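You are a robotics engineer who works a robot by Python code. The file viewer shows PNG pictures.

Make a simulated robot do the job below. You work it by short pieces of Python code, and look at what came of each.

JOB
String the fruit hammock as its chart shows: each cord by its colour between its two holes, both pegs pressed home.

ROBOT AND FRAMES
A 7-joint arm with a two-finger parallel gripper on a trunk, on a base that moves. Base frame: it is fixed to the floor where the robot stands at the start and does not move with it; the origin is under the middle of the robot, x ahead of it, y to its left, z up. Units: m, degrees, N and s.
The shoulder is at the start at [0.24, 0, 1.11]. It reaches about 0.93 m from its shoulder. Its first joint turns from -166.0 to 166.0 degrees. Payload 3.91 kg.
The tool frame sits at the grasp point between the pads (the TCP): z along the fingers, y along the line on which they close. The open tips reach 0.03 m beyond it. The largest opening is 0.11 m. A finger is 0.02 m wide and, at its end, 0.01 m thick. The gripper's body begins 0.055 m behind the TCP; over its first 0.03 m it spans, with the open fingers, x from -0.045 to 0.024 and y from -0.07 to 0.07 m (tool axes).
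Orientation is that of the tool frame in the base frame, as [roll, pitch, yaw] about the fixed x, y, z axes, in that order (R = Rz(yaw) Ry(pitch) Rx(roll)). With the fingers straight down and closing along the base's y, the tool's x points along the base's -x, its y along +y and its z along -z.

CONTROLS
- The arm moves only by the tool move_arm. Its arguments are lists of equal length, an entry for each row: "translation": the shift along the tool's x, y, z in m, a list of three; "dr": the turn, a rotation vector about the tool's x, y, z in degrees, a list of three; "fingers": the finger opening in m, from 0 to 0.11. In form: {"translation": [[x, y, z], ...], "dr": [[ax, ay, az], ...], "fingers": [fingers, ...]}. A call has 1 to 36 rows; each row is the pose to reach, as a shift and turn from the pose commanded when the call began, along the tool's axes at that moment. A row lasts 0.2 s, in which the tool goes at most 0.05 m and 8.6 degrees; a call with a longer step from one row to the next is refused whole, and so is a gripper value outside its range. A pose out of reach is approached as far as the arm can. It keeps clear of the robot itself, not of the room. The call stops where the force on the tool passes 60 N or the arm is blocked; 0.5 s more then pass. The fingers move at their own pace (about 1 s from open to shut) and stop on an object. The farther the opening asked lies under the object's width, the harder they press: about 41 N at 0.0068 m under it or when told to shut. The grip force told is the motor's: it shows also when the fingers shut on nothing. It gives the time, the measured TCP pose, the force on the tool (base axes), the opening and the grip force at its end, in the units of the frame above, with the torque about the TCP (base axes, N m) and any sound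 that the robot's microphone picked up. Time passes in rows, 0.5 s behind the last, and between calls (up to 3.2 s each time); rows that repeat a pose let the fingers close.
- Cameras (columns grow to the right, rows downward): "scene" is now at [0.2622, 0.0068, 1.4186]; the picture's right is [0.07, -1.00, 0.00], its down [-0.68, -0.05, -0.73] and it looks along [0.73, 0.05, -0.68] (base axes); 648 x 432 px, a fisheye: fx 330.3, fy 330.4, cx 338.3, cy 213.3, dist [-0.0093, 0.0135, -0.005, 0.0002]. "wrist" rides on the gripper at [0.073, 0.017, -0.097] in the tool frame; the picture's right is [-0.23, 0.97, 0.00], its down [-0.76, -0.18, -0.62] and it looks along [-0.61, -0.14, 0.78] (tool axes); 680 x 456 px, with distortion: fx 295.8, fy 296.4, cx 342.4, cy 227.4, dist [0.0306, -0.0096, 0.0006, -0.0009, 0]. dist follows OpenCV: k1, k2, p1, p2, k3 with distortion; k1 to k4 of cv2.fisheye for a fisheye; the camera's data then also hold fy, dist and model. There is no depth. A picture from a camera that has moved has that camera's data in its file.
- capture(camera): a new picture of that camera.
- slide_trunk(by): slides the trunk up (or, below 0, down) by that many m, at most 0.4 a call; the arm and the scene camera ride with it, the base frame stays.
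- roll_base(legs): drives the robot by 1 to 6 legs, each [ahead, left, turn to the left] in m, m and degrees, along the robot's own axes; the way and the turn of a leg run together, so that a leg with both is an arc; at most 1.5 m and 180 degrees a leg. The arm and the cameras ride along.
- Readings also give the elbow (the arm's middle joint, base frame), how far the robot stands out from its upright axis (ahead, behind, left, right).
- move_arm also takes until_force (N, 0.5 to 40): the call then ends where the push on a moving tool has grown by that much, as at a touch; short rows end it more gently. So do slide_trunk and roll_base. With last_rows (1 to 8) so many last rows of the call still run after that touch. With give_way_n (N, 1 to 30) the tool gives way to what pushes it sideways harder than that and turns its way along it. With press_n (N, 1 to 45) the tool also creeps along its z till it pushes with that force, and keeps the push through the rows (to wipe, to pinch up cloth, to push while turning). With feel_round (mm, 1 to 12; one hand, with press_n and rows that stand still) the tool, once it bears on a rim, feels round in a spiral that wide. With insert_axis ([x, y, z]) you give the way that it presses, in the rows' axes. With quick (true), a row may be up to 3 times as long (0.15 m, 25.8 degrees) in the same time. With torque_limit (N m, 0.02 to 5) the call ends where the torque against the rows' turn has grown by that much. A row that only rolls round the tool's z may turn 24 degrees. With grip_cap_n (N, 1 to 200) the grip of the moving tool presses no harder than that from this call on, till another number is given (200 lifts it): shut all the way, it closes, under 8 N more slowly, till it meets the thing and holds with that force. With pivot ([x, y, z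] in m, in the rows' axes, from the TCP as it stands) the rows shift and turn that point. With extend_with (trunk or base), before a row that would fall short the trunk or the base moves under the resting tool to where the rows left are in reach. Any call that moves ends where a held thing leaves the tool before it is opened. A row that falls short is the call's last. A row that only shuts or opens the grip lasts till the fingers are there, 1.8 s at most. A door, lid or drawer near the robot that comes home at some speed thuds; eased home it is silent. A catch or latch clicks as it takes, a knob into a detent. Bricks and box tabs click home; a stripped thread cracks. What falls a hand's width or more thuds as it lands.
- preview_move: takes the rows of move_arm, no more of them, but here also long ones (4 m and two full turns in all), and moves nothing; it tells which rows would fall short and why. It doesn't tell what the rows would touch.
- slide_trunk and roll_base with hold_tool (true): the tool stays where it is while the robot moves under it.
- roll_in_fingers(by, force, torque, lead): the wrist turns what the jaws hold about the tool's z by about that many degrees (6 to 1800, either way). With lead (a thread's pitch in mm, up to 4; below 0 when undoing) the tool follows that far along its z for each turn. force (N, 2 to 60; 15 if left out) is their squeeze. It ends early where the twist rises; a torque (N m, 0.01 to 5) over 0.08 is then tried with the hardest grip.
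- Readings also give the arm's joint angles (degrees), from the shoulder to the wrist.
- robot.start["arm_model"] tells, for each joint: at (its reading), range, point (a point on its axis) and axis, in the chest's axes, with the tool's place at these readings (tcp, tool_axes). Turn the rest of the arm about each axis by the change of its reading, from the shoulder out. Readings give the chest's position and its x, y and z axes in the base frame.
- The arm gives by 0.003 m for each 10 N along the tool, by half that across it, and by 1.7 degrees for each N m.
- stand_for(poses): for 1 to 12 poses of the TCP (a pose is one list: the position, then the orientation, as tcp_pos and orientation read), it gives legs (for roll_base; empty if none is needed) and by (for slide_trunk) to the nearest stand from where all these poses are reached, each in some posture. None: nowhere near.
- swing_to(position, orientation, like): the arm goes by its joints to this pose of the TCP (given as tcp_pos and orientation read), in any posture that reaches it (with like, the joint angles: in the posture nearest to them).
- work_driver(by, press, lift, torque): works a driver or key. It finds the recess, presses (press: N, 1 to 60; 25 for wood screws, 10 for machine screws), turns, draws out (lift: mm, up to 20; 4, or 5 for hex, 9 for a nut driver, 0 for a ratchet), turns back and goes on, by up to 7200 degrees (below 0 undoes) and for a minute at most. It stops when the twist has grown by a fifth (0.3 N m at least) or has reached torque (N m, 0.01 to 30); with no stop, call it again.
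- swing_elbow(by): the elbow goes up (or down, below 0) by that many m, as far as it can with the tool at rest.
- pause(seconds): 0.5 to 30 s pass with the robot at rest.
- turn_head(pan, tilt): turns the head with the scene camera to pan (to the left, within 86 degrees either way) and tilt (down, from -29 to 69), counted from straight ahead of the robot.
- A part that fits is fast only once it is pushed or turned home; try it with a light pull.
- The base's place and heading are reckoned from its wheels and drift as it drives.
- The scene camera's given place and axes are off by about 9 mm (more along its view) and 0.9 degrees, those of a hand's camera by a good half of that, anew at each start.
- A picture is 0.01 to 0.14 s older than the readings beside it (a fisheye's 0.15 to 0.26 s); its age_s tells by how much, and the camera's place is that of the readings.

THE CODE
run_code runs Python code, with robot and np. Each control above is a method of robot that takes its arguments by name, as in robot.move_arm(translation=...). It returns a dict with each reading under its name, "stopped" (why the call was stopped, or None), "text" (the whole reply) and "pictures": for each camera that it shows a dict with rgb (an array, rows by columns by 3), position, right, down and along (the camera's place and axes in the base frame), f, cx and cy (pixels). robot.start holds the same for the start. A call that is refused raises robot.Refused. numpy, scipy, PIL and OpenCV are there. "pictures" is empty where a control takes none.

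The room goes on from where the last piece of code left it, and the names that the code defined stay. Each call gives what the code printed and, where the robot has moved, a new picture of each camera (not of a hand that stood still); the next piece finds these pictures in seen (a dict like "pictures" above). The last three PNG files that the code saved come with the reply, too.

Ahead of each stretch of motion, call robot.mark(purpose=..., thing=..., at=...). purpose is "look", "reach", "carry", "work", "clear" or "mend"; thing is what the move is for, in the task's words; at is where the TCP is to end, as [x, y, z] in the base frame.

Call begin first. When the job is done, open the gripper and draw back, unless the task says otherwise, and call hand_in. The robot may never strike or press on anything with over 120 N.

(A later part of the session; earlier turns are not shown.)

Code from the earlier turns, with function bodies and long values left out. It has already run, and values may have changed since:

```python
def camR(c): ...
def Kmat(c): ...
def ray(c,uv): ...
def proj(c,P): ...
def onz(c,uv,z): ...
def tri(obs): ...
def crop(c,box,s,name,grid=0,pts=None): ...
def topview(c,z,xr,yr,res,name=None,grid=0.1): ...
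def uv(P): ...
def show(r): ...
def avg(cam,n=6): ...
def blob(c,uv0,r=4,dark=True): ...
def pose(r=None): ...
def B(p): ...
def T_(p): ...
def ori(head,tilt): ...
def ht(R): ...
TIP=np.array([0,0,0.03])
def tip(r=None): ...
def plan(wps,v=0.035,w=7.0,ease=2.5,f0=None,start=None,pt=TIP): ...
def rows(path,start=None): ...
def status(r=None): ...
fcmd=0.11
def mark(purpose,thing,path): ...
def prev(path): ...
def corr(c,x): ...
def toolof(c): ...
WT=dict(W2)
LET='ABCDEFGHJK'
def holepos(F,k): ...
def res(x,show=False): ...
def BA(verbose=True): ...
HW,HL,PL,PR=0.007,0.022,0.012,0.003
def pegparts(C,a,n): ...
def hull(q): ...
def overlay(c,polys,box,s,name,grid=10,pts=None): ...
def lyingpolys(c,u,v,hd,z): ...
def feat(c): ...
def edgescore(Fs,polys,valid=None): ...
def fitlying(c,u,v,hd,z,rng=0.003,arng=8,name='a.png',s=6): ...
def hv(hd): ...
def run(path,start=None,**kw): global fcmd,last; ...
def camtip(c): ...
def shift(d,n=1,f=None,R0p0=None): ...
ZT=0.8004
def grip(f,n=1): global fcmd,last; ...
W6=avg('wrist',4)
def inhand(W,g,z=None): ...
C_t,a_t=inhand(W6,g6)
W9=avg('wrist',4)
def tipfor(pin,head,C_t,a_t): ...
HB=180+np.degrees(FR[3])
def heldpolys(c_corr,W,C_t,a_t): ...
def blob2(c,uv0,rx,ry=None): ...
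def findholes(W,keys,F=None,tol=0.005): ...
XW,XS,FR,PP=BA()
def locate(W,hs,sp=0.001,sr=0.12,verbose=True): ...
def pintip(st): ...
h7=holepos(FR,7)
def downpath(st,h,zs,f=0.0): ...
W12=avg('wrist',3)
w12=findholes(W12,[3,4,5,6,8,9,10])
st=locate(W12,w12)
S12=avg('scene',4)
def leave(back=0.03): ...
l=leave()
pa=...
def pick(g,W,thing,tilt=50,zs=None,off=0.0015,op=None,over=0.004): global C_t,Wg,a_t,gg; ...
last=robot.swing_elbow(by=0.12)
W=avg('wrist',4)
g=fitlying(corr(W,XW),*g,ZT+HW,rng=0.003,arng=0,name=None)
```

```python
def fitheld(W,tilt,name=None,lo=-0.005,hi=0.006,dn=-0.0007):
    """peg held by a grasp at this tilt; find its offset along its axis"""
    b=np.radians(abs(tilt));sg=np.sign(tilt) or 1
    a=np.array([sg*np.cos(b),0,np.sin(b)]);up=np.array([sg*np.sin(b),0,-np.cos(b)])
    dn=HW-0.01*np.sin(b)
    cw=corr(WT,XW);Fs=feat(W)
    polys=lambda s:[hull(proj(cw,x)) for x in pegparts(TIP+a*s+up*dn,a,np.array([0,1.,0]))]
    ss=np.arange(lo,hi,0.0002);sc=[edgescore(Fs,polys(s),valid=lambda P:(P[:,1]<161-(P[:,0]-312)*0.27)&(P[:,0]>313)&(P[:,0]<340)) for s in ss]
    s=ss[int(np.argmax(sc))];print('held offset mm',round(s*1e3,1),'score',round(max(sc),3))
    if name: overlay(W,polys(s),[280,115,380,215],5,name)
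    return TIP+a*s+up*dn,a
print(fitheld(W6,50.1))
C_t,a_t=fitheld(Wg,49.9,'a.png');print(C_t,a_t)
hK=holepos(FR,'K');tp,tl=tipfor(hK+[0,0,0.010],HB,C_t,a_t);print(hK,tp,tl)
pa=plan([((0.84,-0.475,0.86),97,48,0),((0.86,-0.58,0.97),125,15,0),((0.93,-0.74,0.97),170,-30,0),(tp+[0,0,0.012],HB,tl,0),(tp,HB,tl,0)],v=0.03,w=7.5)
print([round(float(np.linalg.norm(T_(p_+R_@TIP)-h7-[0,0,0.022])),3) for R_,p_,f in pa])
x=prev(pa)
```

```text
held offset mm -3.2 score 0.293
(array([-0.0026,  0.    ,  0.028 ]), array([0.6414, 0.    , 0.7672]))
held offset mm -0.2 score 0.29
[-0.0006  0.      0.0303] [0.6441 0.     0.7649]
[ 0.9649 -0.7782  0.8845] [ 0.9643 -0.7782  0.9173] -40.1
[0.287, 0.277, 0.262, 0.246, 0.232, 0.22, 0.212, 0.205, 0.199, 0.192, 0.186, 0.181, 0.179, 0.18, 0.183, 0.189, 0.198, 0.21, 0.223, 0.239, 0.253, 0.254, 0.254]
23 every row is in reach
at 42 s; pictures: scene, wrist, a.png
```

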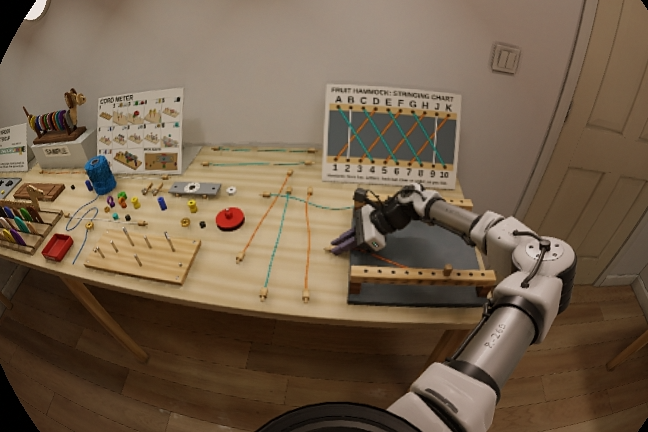

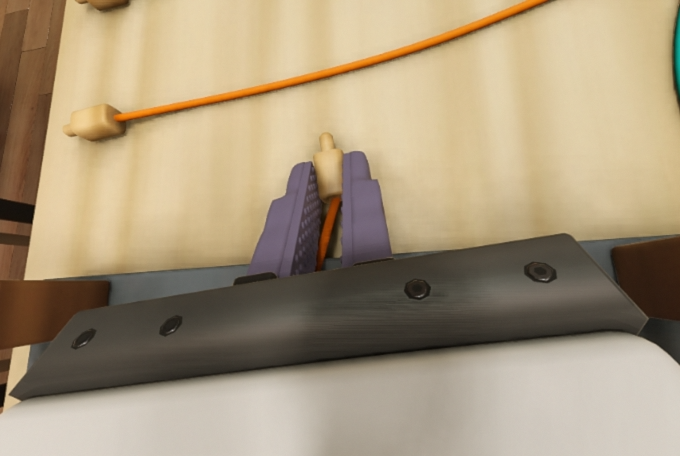

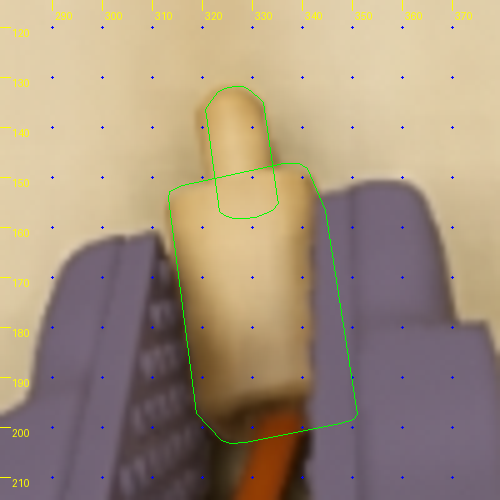

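```python
mark('carry','orange cord peg to hole K',pa);run(pa)
def hover(k,name='a.png',keys=None,scene=False):
    global Wh,st,hs
    Wh=avg('wrist',4)
    keys=keys or ([x for x in LET if x not in done] if isinstance(k,str) else [x for x in range(1,11) if x not in done])
    hs=findholes(Wh,keys);st=locate(Wh,hs);h=holepos(FR,k)
    print('pin-hole mm',((pintip(st)-h)*1e3).round(1),'axis',T_(st[0]@a_t).round(3))
    cw=corr(WT,XW)
    overlay(Wh,[hull(proj(cw,x)) for x in pegparts(C_t,a_t,np.array([0,1.,0]))],[230,70,430,220],4,name,pts=proj(cw,(np.array([B(holepos(FR,x)) for x in keys])-st[1])@st[0]))
done={7}
hover('K')
S=avg('scene',3);crop(S,(380,150,520,300),5,'b.png')
```

```text
t 47.1 stop None tip [ 0.9641 -0.7795  0.9177] head/tilt/roll [-179.   -40.3    0.2] F [-0.7 -0.4  0.1] open 0.0137 grip 40.6 q [70.1, 96.3, -97.8, 83.7, -94.5, 43.9, -161.7] elbow [ 0.453 -0.834  1.139] trunk [-0.619, 0.064]
["joints allow a turn about the tool's z of: [340.0, -10.0]"]
locate ['E', 'F', 'G', 'H', 'J'] shift mm [-0.3  1.3 -0.8] rot [ 0.02  0.01 -0.02] rms px 0.11
pin-hole mm [-1.2  0.2 10.5] axis [ 0.003  0.003 -1.   ]
at 47 s; pictures: scene, wrist, a.png, b.png
```

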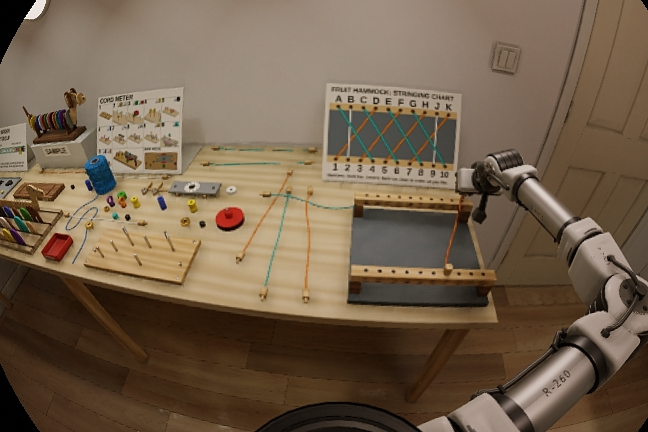

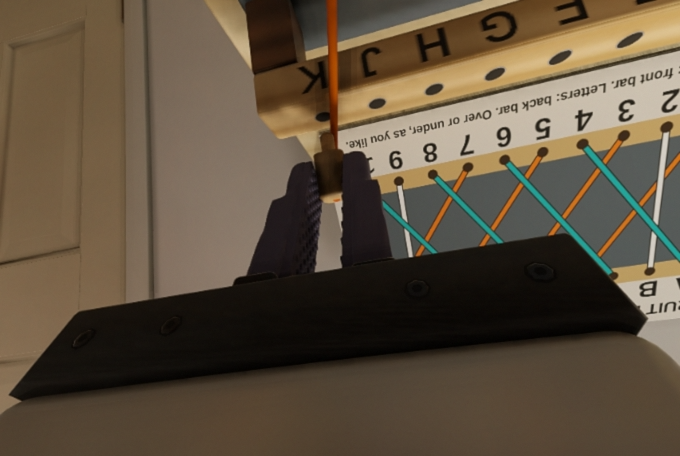

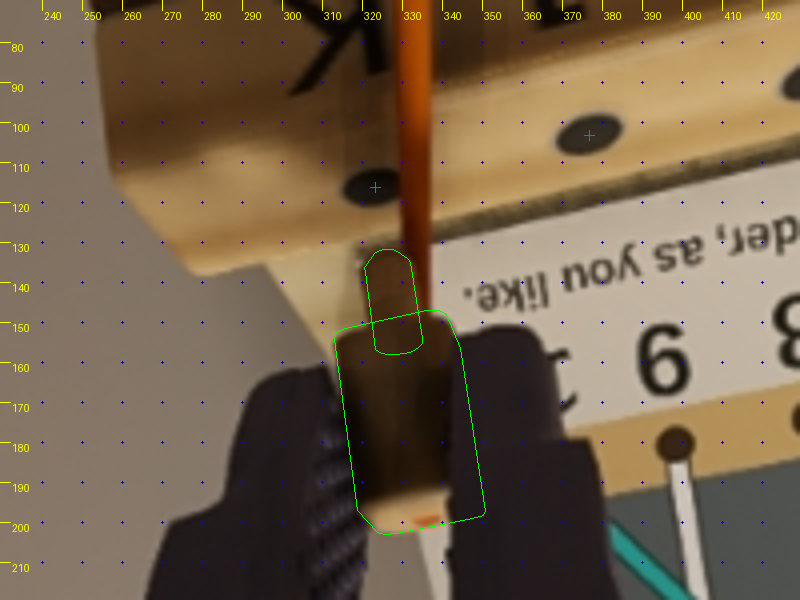

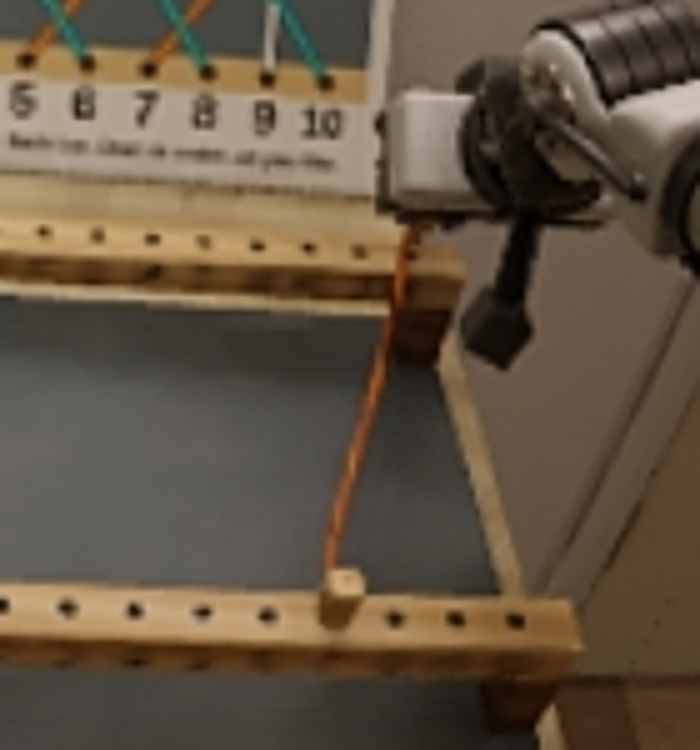

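```python
def check(k):
    global Wc
    Wc=avg('wrist',3)
    keys=[x for x in (LET if isinstance(k,str) else range(1,11)) if x not in done and x!=k]
    s=locate(Wc,findholes(Wc,keys));d=(pintip(s)-holepos(FR,k))*1e3;print('pin-hole mm',d.round(1));return d
def pull(thing):
    fz=last['contact_force'][2]
    pa=shift([0,0,max(0,fz)*0.00043+0.0014],2);pa+=pa[-1:]*2
    mark('work',thing,pa);run(pa)
def insert(k,thing):
    h=holepos(FR,k);z0=(pintip(st)-h)[2]
    zs=[z for z in (0.012,0.007,0.004,0.002) if z<z0-0.001]+[-0.001,-0.004,-0.007,-0.010,-0.0125,-0.0148]
    pa=downpath(st,h,zs)
    mark('work',thing,pa);run(pa,st,until_force=11)
    ok='snap' in last['text']
    if ok: pull(thing)
    check(k);return ok
insert('K','orange cord peg into hole K')
crop(Wc,(250,110,410,220),5,'a.png',grid=10)
```

```text
t 49.3 stop None tip [ 0.9663 -0.779   0.8987] head/tilt/roll [-178.8  -41.2    0.2] F [ 3.  -0.3  8.4] open 0.0137 grip 41.2 q [69.9, 94.7, -99.2, 83.5, -96.7, 41.7, -161.0] elbow [ 0.457 -0.835  1.127] trunk [-0.619, 0.064]
["joints allow a turn about the tool's z of: [360.0, -10.0]"]
locate ['E', 'F', 'G', 'H', 'J'] shift mm [ 0.5  1.3 -0.8] rot [ 0.09  0.   -0.09] rms px 0.13
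pin-hole mm [ 1.3  0.1 -8.1]
at 49 s; pictures: scene, wrist, a.png
```

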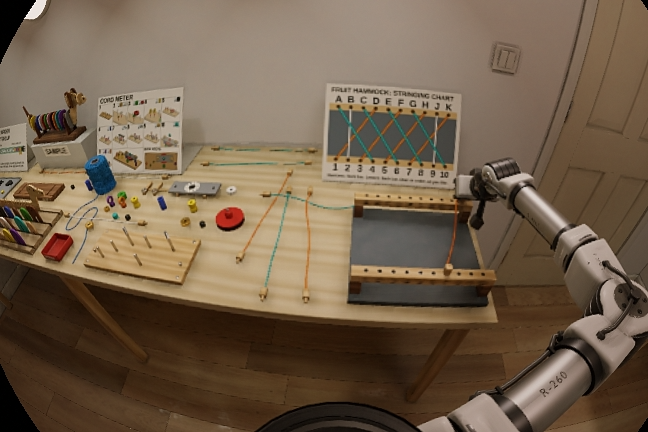

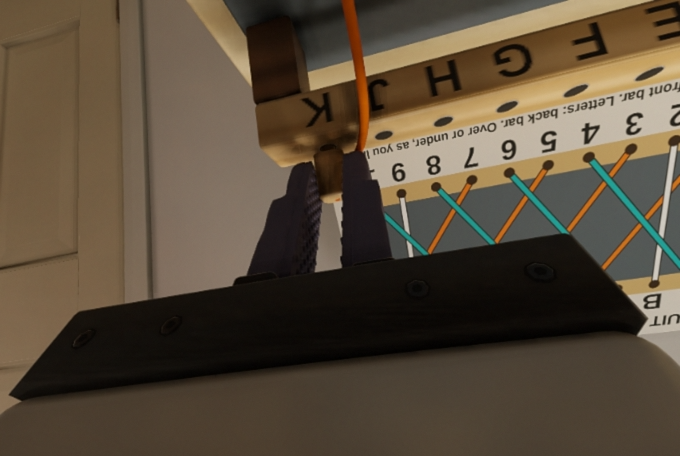

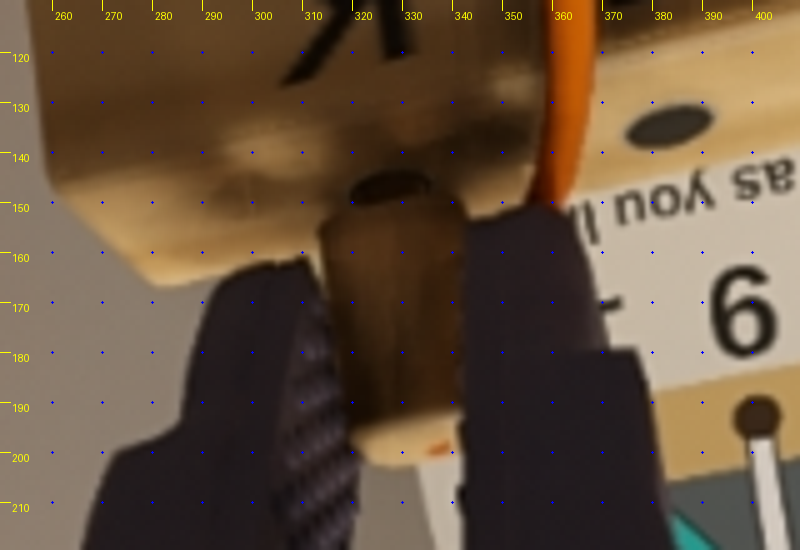

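```python
pa=shift([-0.0005,0,-0.005],4)
mark('work','orange cord peg into hole K',pa);run(pa,until_force=12)
check('K');crop(Wc,(250,110,410,220),5,'a.png',grid=10)
```

```text
t 50.3 stop None tip [ 0.9645 -0.7787  0.8948] head/tilt/roll [-178.7  -41.2    0.1] F [1.1 1.  9.5] open 0.0136 grip 41.5 q [69.8, 94.3, -99.5, 83.4, -97.1, 41.4, -160.9] elbow [ 0.458 -0.832  1.123] trunk [-0.619, 0.064]
["joints allow a turn about the tool's z of: [360.0, -10.0]", 'heard: snap']
locate ['E', 'F', 'G', 'H', 'J'] shift mm [-0.1  1.2  0.8] rot [ 0.08 -0.   -0.05] rms px 0.13
pin-hole mm [  1.2  -0.1 -12.9]
at 50 s; pictures: scene, wrist, a.png
```

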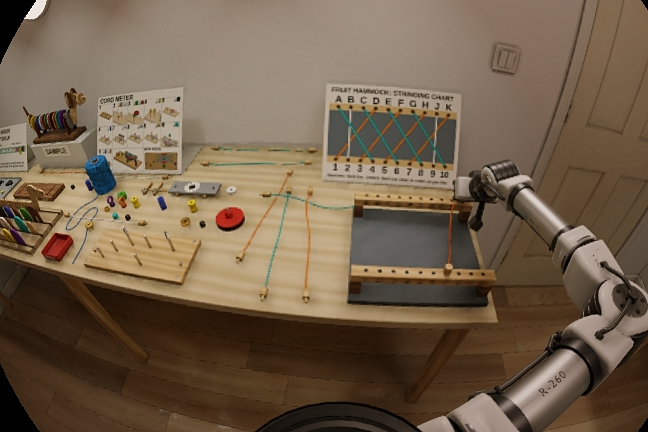

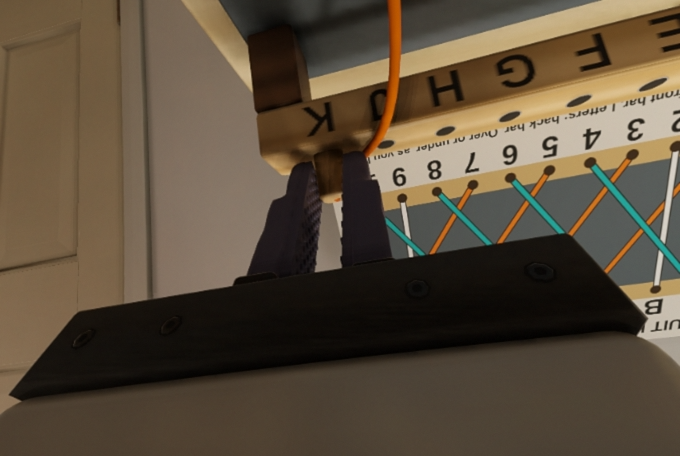

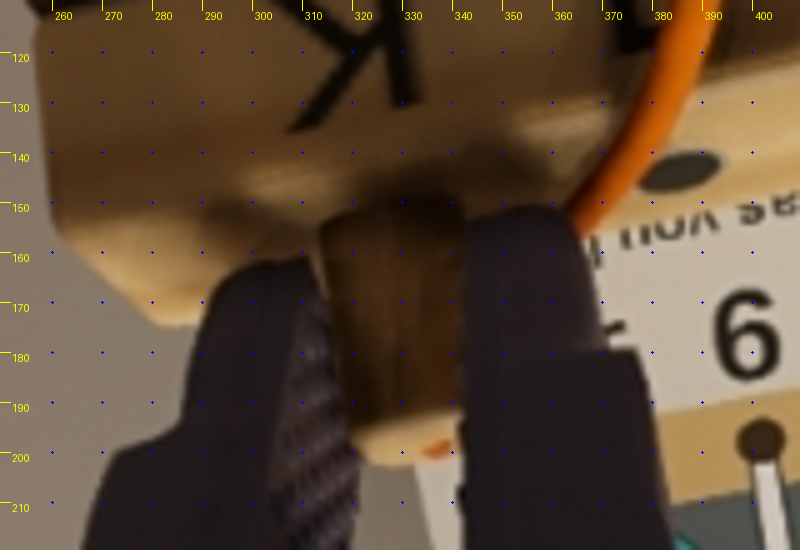

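```python
def pull(thing,c):
    fz=last['contact_force'][2]
    pa=shift([0,0,c*(max(0,fz)+2.8)],3);pa+=pa[-1:]*2
    mark('work',thing,pa);run(pa)
pull('orange cord peg in hole K',0.00070);check('K')
S=avg('scene',4);crop(S,(220,135,400,320),5,'a.png',grid=10)
```

```text
t 51.4 stop None tip [ 0.9646 -0.7789  0.8949] head/tilt/roll [-178.9  -40.4    0.1] F [ 2.4 -0.1 -1.6] open 0.0136 grip 40.9 q [69.6, 94.6, -99.4, 83.2, -96.3, 42.2, -161.3] elbow [ 0.459 -0.835  1.124] trunk [-0.619, 0.064]
['mean force: [2.98, 1.55, -1.42]', "joints allow a turn about the tool's z of: [360.0, -10.0]"]
locate ['E', 'F', 'G', 'H', 'J'] shift mm [-0.5  1.7  0.1] rot [ 0.05  0.   -0.04] rms px 0.14
pin-hole mm [  1.   -0.  -12.9]
at 51 s; pictures: scene, wrist, a.png
```

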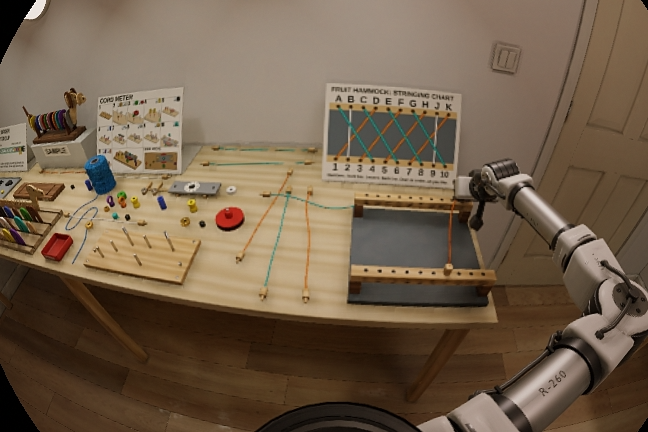

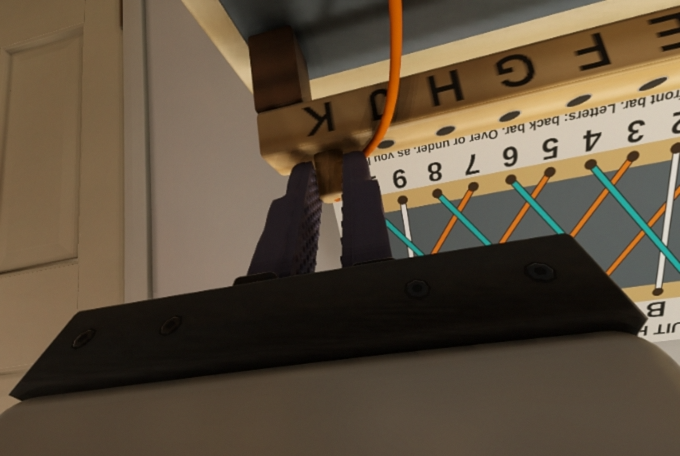

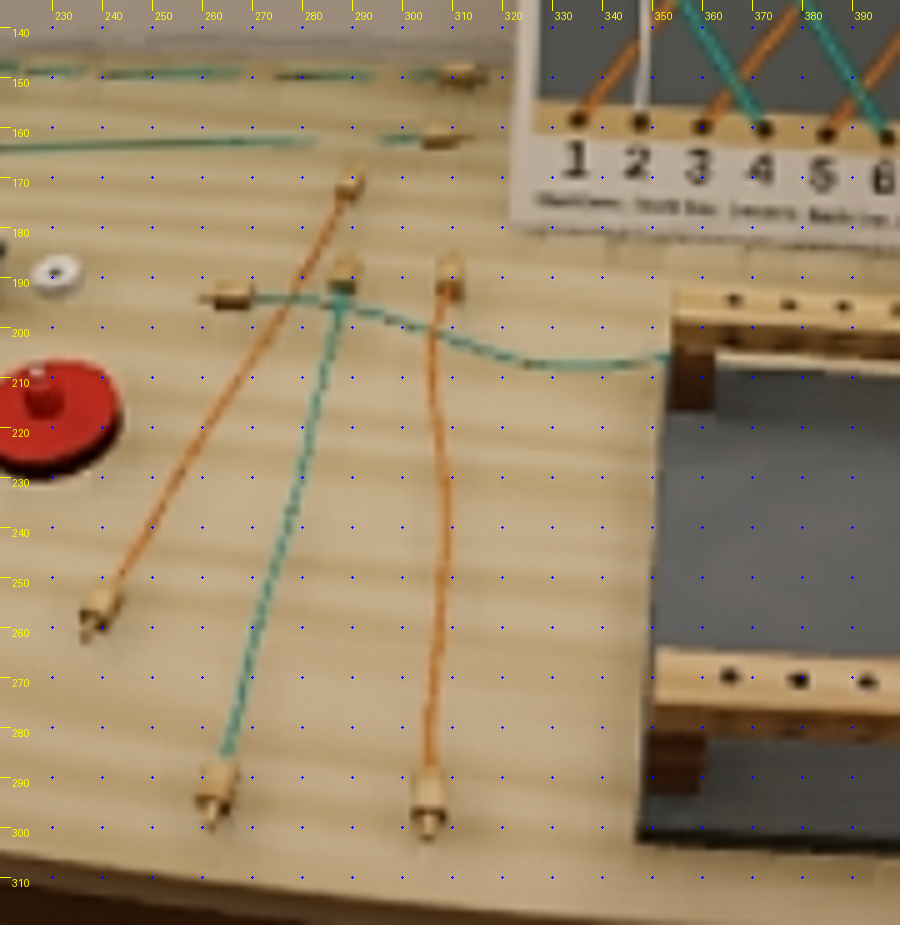

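```python
done|={'K'}
c9=corr(W9,XW)
q_=uv(onz(c9,[(409.5,141),(411.7,151)],ZT+HW));print(q_)
g=fitlying(c9,q_[0,0],q_[0,1],5,ZT+HW,rng=0.004,arng=16,name=None)
def hoverpt(g,tilt=50,dz=0.032,zs=None):
    zs=ZT if zs is None else zs
    return np.array([g[0],g[1],zs+0.008+dz])-0.004*hv(g[2])
def release(thing,op=0.0195):
    robot.mark(purpose='clear',thing=thing,at=last['tcp_pos']);grip(op)
release('orange cord peg in hole K')
l=leave()
pa=plan([(*l,0.0195),((0.93,-0.70,1.0),155,-20,0.028),((0.98,-0.45,1.02),60,25,0.028),(hoverpt(g)+[-0.015,0,0.06],g[2]+5,48,0.028),(hoverpt(g),g[2],50,0.028)],v=0.038,w=8)
prev(pa);mark('reach','second orange cord',pa);run(pa)
W=avg('wrist',4);print(camtip(W))
g=fitlying(corr(W,XW),*g,ZT+HW,rng=0.006,arng=16)
```

```text
[[ 1.0583 -0.3645  0.8074]
 [ 1.0794 -0.3618  0.8074]]
peg [ 1.058  -0.3626  2.9967] score 0.895
t 52.2 stop None tip [ 0.9638 -0.7803  0.896 ] head/tilt/roll [-178.8  -39.9    0.1] F [-1.1  0.2  0.4] open 0.0194 grip 0.0 q [69.5, 94.8, -99.3, 83.0, -95.8, 42.7, -161.6] elbow [ 0.457 -0.834  1.127] trunk [-0.619, 0.064]
['mean force: [1.13, 0.3, -0.44]', "joints allow a turn about the tool's z of: [360.0, -10.0]"]
30 every row is in reach
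t 58.7 stop None tip [ 1.0528 -0.3627  0.8407] head/tilt/roll [ 3.2 50.2  0.1] F [ 0.1 -0.9 -0.8] open 0.0274 grip 0.0 q [22.2, 96.9, -117.1, 77.6, -133.5, 43.3, 84.4] elbow [ 0.643 -0.612  1.132] trunk [-0.619, 0.064]
["joints allow a turn about the tool's z of: [130.0, -280.0]"]
[ 1.052  -0.3624  0.841 ]
peg [ 1.0593 -0.363   5.4785] score 0.96
at 59 s; pictures: scene, wrist, a.png
```

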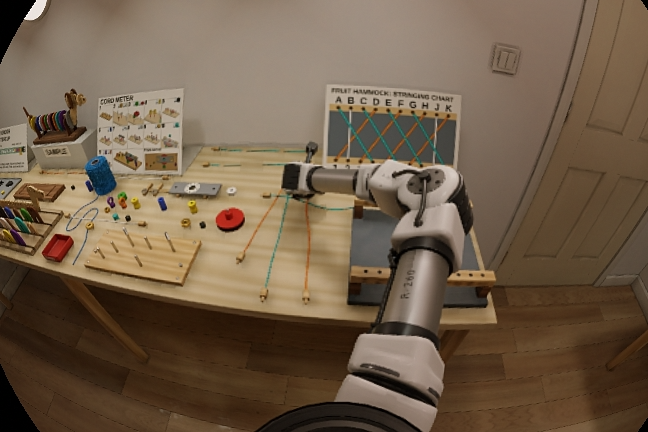

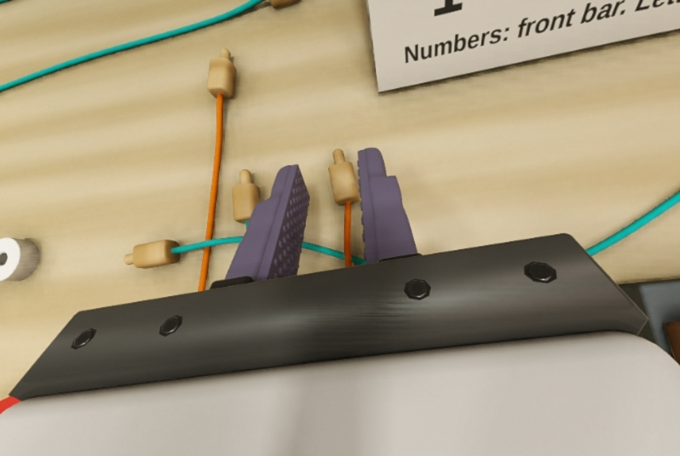

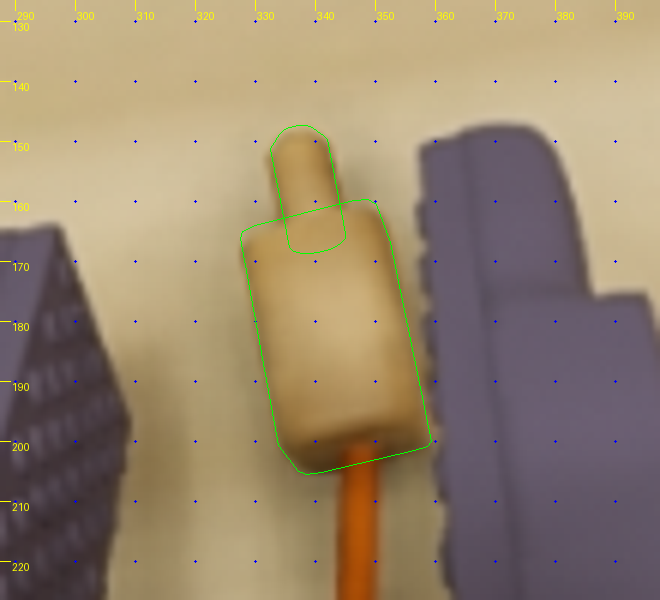

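```python
Wx=W
def pick(g,W,thing,tilt=50,zs=None,off=0.0015,op=None,over=0.004,name='a.png'):
    global C_t,a_t,Wg
    zs=ZT if zs is None else zs;op=op or fcmd
    st=toolof(W);zt=zs+0.01*np.sin(np.radians(abs(tilt)))
    hd=g[2] if tilt>0 else g[2]+180
    tg=np.array([g[0],g[1],zt])+off*hv(g[2])
    pa=plan([(tg+[0,0,0.010],hd,tilt,op),(tg-[0,0,over],hd,tilt,op)],v=0.005,ease=0,start=st)
    pa.append((pa[-1][0],pa[-1][1],0.0))
    mark('reach',thing,pa);run(pa,st,until_force=2.5,last_rows=1)
    if last['grasp_force']<30: grip(0.0)
    Wg=avg('wrist',4);print('camtip',camtip(Wg))
    C_t,a_t=fitheld(Wg,ht(pose()[0])[1],name)
def drag(path,P0,L=0.335,z=0.807):
    P=np.array([P0[0],P0[1],z]);out=[]
    pts=[T_(p_+R_@TIP) for R_,p_,f in path]
    for A,Bb in zip(pts[:-1],pts[1:]):
        for s in np.linspace(0,1,6)[1:]:
            H=A+(Bb-A)*s;h=H[2]-z;r_=np.sqrt(max(L*L-h*h,0));d=P[:2]-H[:2];n=np.linalg.norm(d)
            if n>r_: P[:2]=H[:2]+d/n*r_
        out.append(P[:2].copy())
    return np.array(out)
pick(g,W,'second orange cord')
crop(Wx,(110,180,400,300),3,'b.png')
print(uv(onz(c9,[(365,0)],0.807)))
```

```text
t 61.0 stop stopped in row 9: the force on the tool changed by as much as was asked; the commanded pose now lies on the row's line, as far along as the tool got tip [ 1.0636 -0.3617  0.8078] head/tilt/roll [ 5.4 50.2 -0. ] F [ 0.  -0.3  0.4] open 0.0137 grip 40.7 q [20.8, 93.4, -118.8, 73.0, -135.7, 38.7, 83.3] elbow [ 0.643 -0.603  1.111] trunk [-0.621, 0.061]
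["joints allow a turn about the tool's z of: [130.0, -280.0]", "stopped in row 9: the force on the tool changed by as much as was asked; the commanded pose now lies on the row's line, as far along as the tool got"]
camtip [ 1.0634 -0.3624  0.807 ]
held offset mm -2.6 score 0.318
[[ 0.8483 -0.4075  0.807 ]]
at 61 s; pictures: scene, wrist, a.png, b.png
```

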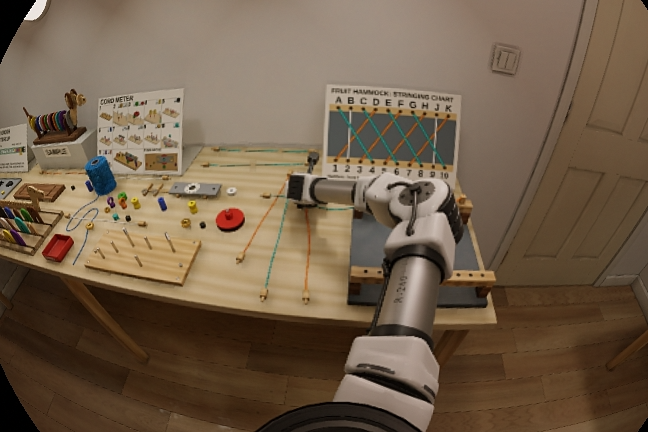

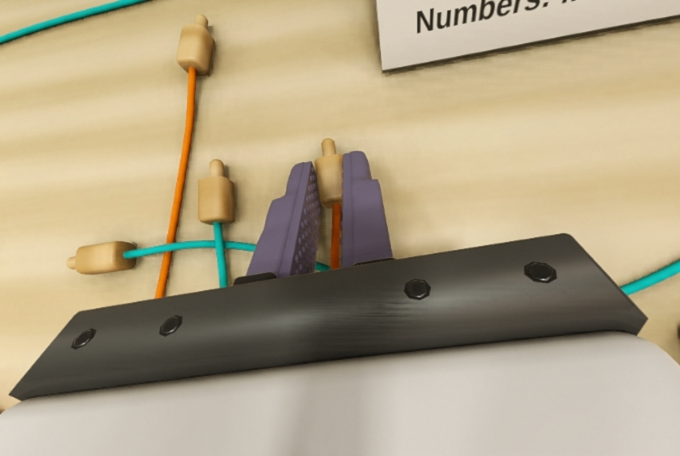

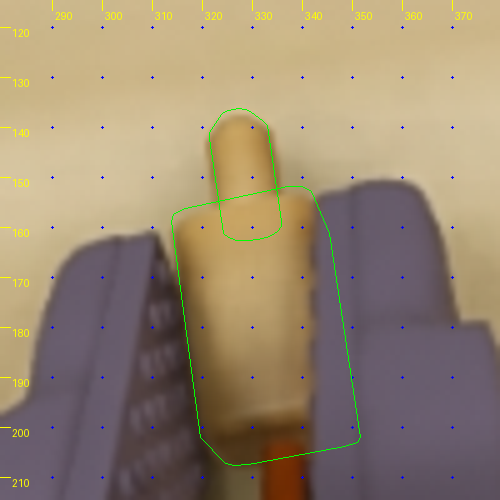

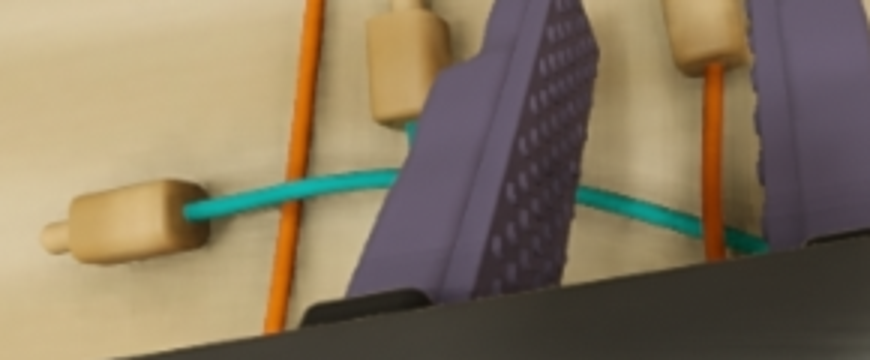

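```python
def tohole(k,via,v=0.028,w=7.5,hd=None,dz=0.010):
    hd=HB if hd is None else hd
    tp,tl=tipfor(holepos(FR,k)+[0,0,dz],hd,C_t,a_t)
    via=[(p_,h_,(tl if t_ is None else t_),0) for p_,h_,t_ in via]
    return plan(via+[(tp+[0,0,0.014],hd,tl,0),(tp,hd,tl,0)],v=v,w=w)
pa=tohole('H',[((1.045,-0.365,0.87),6,48),((0.95,-0.385,1.05),35,25),((0.86,-0.43,1.135),75,5),((0.85,-0.60,1.085),130,-18),((0.925,-0.71,0.98),175,-38)])
print(drag(pa,(0.70,-0.41))[::3]);x=prev(pa)
if x['text']=='every row is in reach':
    mark('carry','second orange cord peg to hole H',pa);run(pa);hover('H')
    S=avg('scene',3);crop(S,(280,170,500,310),4,'b.png',grid=10)
```

```text
[[ 0.7294 -0.4061]
 [ 0.7294 -0.4061]
 [ 0.7294 -0.4061]
 [ 0.7294 -0.4061]
 [ 0.7428 -0.4055]
 [ 0.7925 -0.4099]
 [ 0.7939 -0.4104]
 [ 0.7939 -0.4104]
 [ 0.7978 -0.4224]
 [ 0.8014 -0.4344]
 [ 0.806  -0.447 ]
 [ 0.809  -0.4532]]
37 every row is in reach
t 69.2 stop None tip [ 0.9632 -0.7217  0.9146] head/tilt/roll [-178.6  -39.7    0. ] F [ 0.4  0.4 -0.5] open 0.0137 grip 41.0 q [68.3, 88.8, -90.3, 89.5, -107.6, 53.1, -153.8] elbow [ 0.467 -0.828  1.098] trunk [-0.621, 0.061]
["joints allow a turn about the tool's z of: [360.0, -20.0]"]
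locate ['C', 'D', 'E', 'F', 'G', 'H', 'J'] shift mm [ 0.5  1.7 -1.4] rot [ 0.02  0.   -0.04] rms px 0.1
pin-hole mm [-0.4  2.   9.1] axis [-0.001 -0.    -1.   ]
at 69 s; pictures: scene, wrist, a.png, b.png
```

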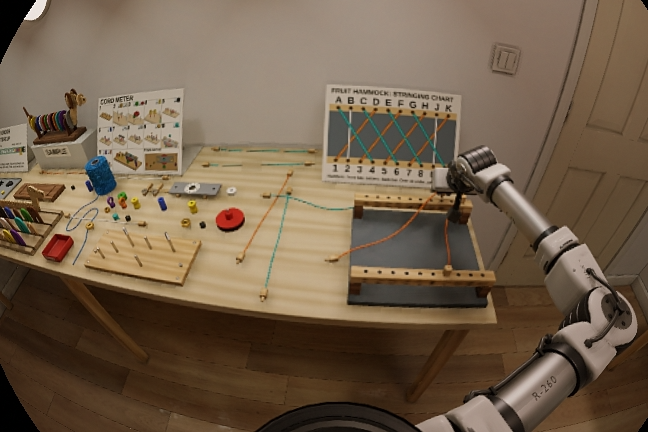

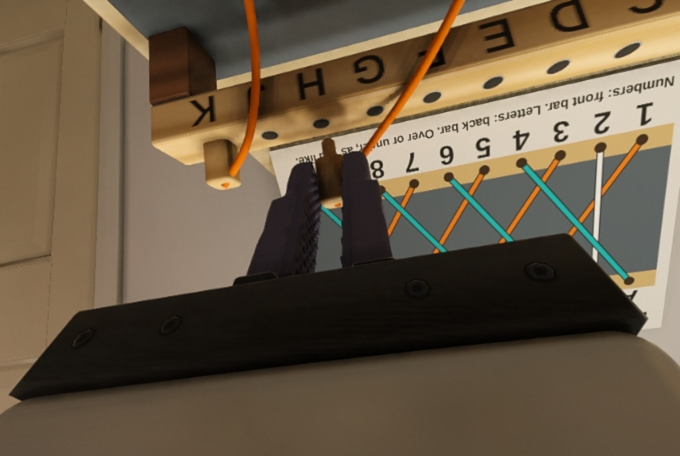

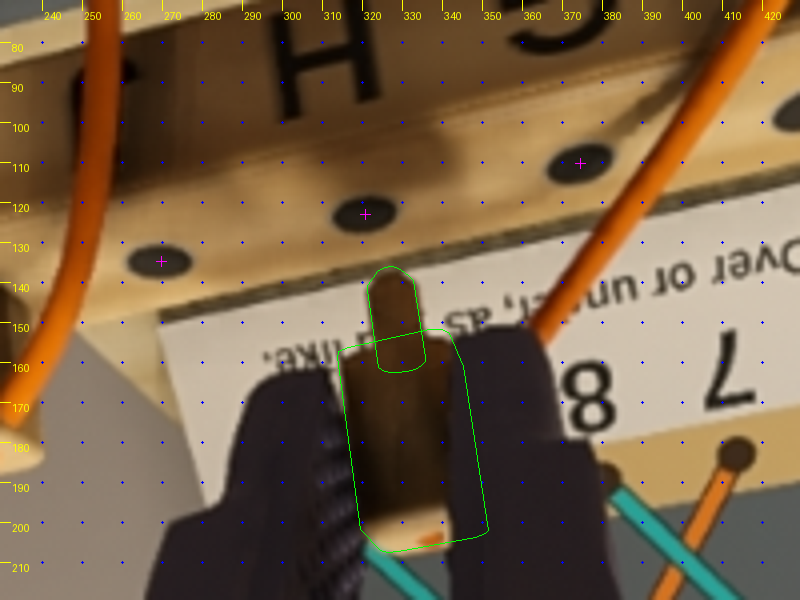

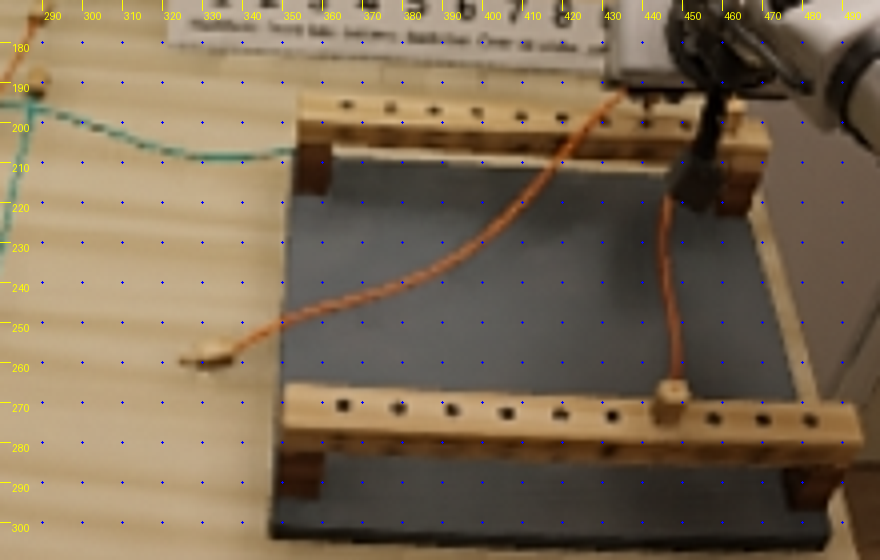

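```python
def insert(k,thing,F=15,up=0.0022):
    h=holepos(FR,k);z0=(pintip(st)-h)[2]
    zs=[z for z in (0.012,0.007,0.004,0.002) if z<z0-0.001]+[-0.001,-0.005,-0.009,-0.013,-0.016,-0.019,-0.022,-0.025,-0.028,-0.031,-0.034]
    zs+=[zs[-1]+up]*3
    pa=downpath(st,h,zs)
    robot.mark(purpose='work',thing=thing,at=downpath(st,h,[-0.012])[0][1].round(3).tolist())
    run(pa,st,until_force=F,last_rows=3)
    ok='snap' in last['text']
    d=check(k);crop(Wc,(250,110,410,220),4,'a.png',grid=10);return ok
print(insert('H','second orange cord peg into hole H'))
```

```text
t 72.8 stop None tip [ 0.9633 -0.7227  0.8913] head/tilt/roll [-178.1  -39.8    0.3] F [3.3 1.2 1. ] open 0.0137 grip 40.9 q [68.4, 87.2, -91.9, 88.9, -108.8, 51.1, -154.1] elbow [ 0.467 -0.828  1.09 ] trunk [-0.621, 0.062]
["joints allow a turn about the tool's z of: [360.0, -20.0]", 'a touch in row 12; it went on from row 15', 'heard: snap']
locate ['C', 'D', 'E', 'F', 'J'] shift mm [0.4 0.8 0.5] rot [ 0.08 -0.   -0.11] rms px 0.14
pin-hole mm [  0.4   0.  -13.3]
True
at 73 s; pictures: scene, wrist, a.png
```

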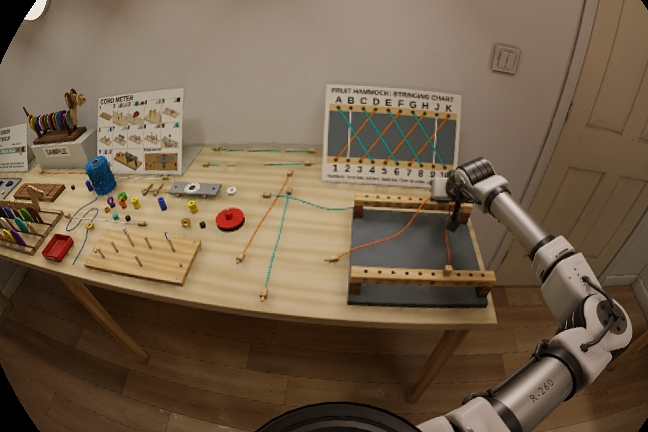

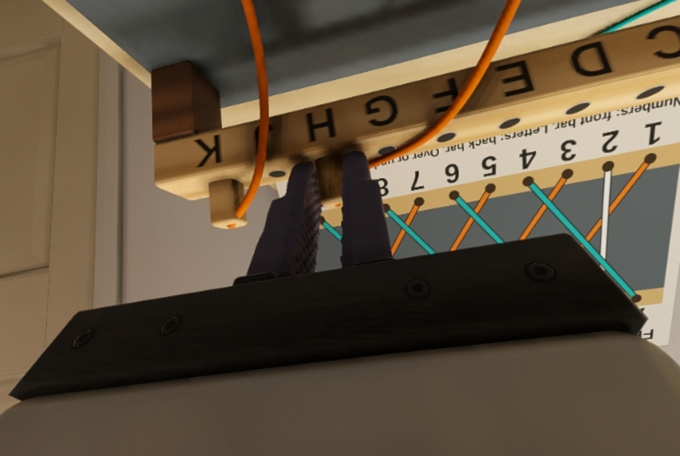

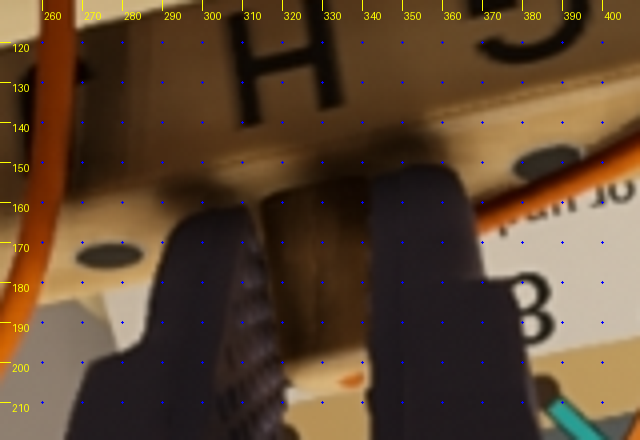

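```python
pull('second orange cord peg in hole H',0.00065);d=check('H')
S=avg('scene',4);q_=uv(onz(corr(S,XS),[(324.3,259.5),(333,258.5)],ZT+HW));print(q_)
crop(S,(310,240,360,275),12,'b.png',grid=5)
```

```text
t 73.9 stop None tip [ 0.9635 -0.7227  0.8913] head/tilt/roll [-178.1  -39.1    0.3] F [-1.   1.8 -6.4] open 0.0137 grip 41.2 q [68.0, 87.4, -91.8, 88.5, -108.0, 51.6, -154.6] elbow [ 0.469 -0.828  1.086] trunk [-0.621, 0.062]
['mean force: [-1.31, 2.29, -5.71]', "joints allow a turn about the tool's z of: [360.0, -20.0]"]
locate ['C', 'D', 'E', 'F', 'J'] shift mm [ 0.   0.1 -1.7] rot [ 0.04  0.01 -0.08] rms px 0.11
pin-hole mm [  0.3   0.  -13.2]
[[ 0.804  -0.436   0.8074]
 [ 0.8093 -0.4563  0.8074]]
at 74 s; pictures: scene, wrist, b.png
```

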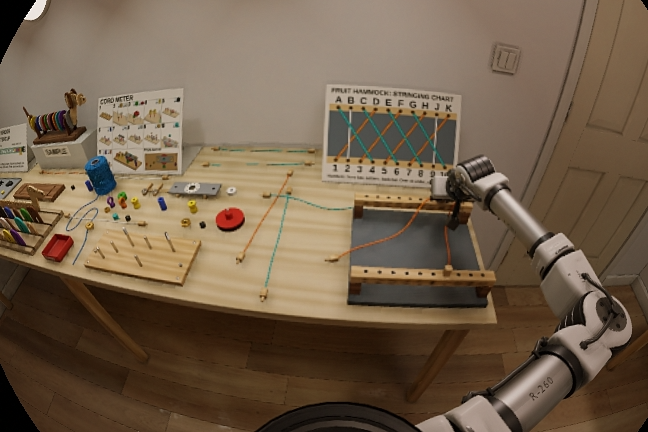

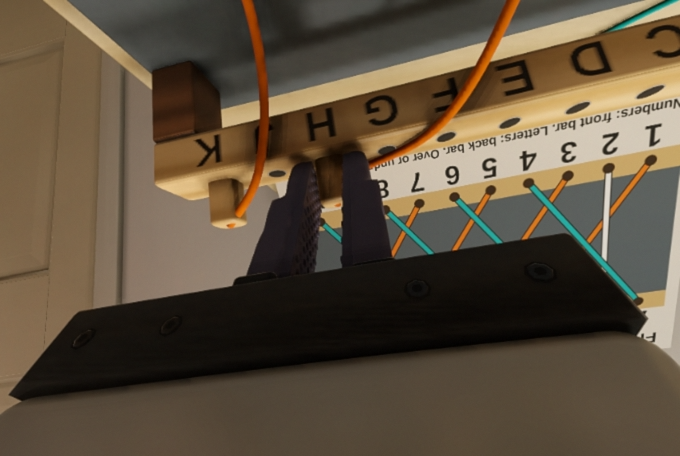

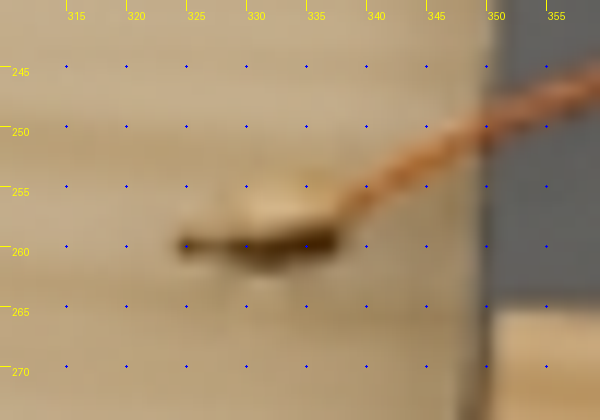

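```python
done|={'H'}
def tofree(g,via,thing,tilt=50,rng=0.007,arng=16,zs=None,v=0.036,w=8,op=0.028):
    global W
    l=leave();hp=hoverpt(g,zs=zs);hd=g[2] if tilt>0 else g[2]+180
    pa=plan([(*l,fcmd)]+[(p_,h_,t_,op) for p_,h_,t_ in via]+[(hp+[0,0,0.05]-0.01*hv(g[2]),hd,tilt*0.94,op),(hp,hd,tilt,op)],v=v,w=w)
    x=prev(pa);assert x['text']=='every row is in reach'
    mark('reach',thing,pa);run(pa)
    W=avg('wrist',4)
    return fitlying(corr(W,XW),*g,(ZT if zs is None else zs)+HW,rng=rng,arng=arng)
release('second orange cord peg in hole H')
g=tofree((0.808,-0.456,104),[((0.91,-0.64,0.99),155,-15)],'second orange cord free peg')
```

```text
t 75.3 stop None tip [ 0.9637 -0.7231  0.892 ] head/tilt/roll [-178.1  -39.     0.4] F [-0.1  0.1  0.2] open 0.02 grip 0.0 q [67.9, 87.4, -91.8, 88.3, -107.8, 51.7, -154.7] elbow [ 0.468 -0.829  1.088] trunk [-0.621, 0.062]
['mean force: [-0.37, -0.16, -0.51]', "joints allow a turn about the tool's z of: [360.0, -20.0]"]
20 every row is in reach
t 79.7 stop None tip [ 0.8095 -0.4584  0.8411] head/tilt/roll [103.8  49.4   0.6] F [-0.9 -0.3 -0.1] open 0.0277 grip 0.1 q [56.8, 72.4, -87.2, 84.7, -59.6, 79.2, -80.1] elbow [ 0.516 -0.776  0.999] trunk [-0.621, 0.062]
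["joints allow a turn about the tool's z of: [300.0, -90.0]"]
peg [  0.8117  -0.4581 107.2036] score 0.899
at 80 s; pictures: scene, wrist, a.png
```

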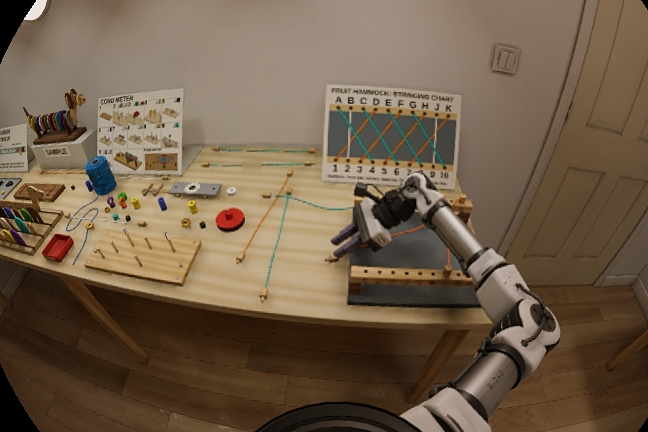

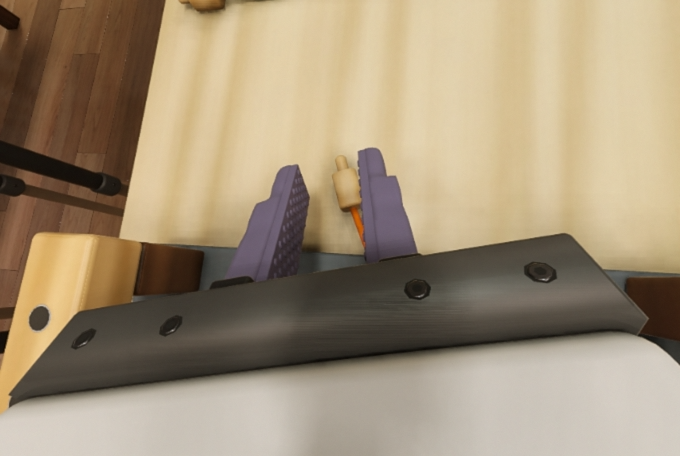

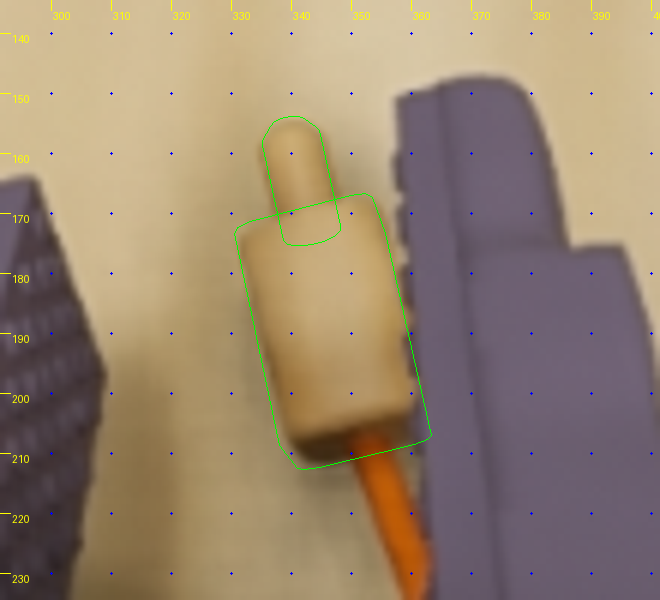

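```python
robot.mark(purpose='reach',thing='second orange cord free peg',at=last['tcp_pos'])
last=robot.swing_elbow(by=0.18);status()
W=avg('wrist',4);g=fitlying(corr(W,XW),*g,ZT+HW,rng=0.003,arng=0,name=None)
pick(g,W,'second orange cord free peg',over=0.006,off=0.001)
```

```text
t 81.4 stop None tip [ 0.8098 -0.4585  0.8414] head/tilt/roll [103.6  49.4   0.7] F [ 0.2 -0.8  0.2] open 0.0277 grip 0.0 q [47.0, 104.9, -126.4, 84.7, -9.4, 59.2, -110.1] elbow [ 0.558 -0.748  1.183] trunk [-0.621, 0.062]
peg [  0.8121  -0.4594 107.0528] score 0.913
t 83.7 stop stopped in row 9: the force on the tool changed by as much as was asked; the commanded pose now lies on the row's line, as far along as the tool got tip [ 0.8132 -0.4584  0.8082] head/tilt/roll [106.7  50.   -0.2] F [-0.4 -0.6  0.8] open 0.0135 grip 40.9 q [44.2, 99.6, -127.3, 78.5, -12.0, 62.9, -112.1] elbow [ 0.573 -0.734  1.15 ] trunk [-0.624, 0.059]
["joints allow a turn about the tool's z of: [300.0, -80.0]", "stopped in row 9: the force on the tool changed by as much as was asked; the commanded pose now lies on the row's line, as far along as the tool got"]
camtip [ 0.8126 -0.4607  0.8072]
held offset mm 2.2 score 0.256
at 84 s; pictures: scene, wrist, a.png
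```

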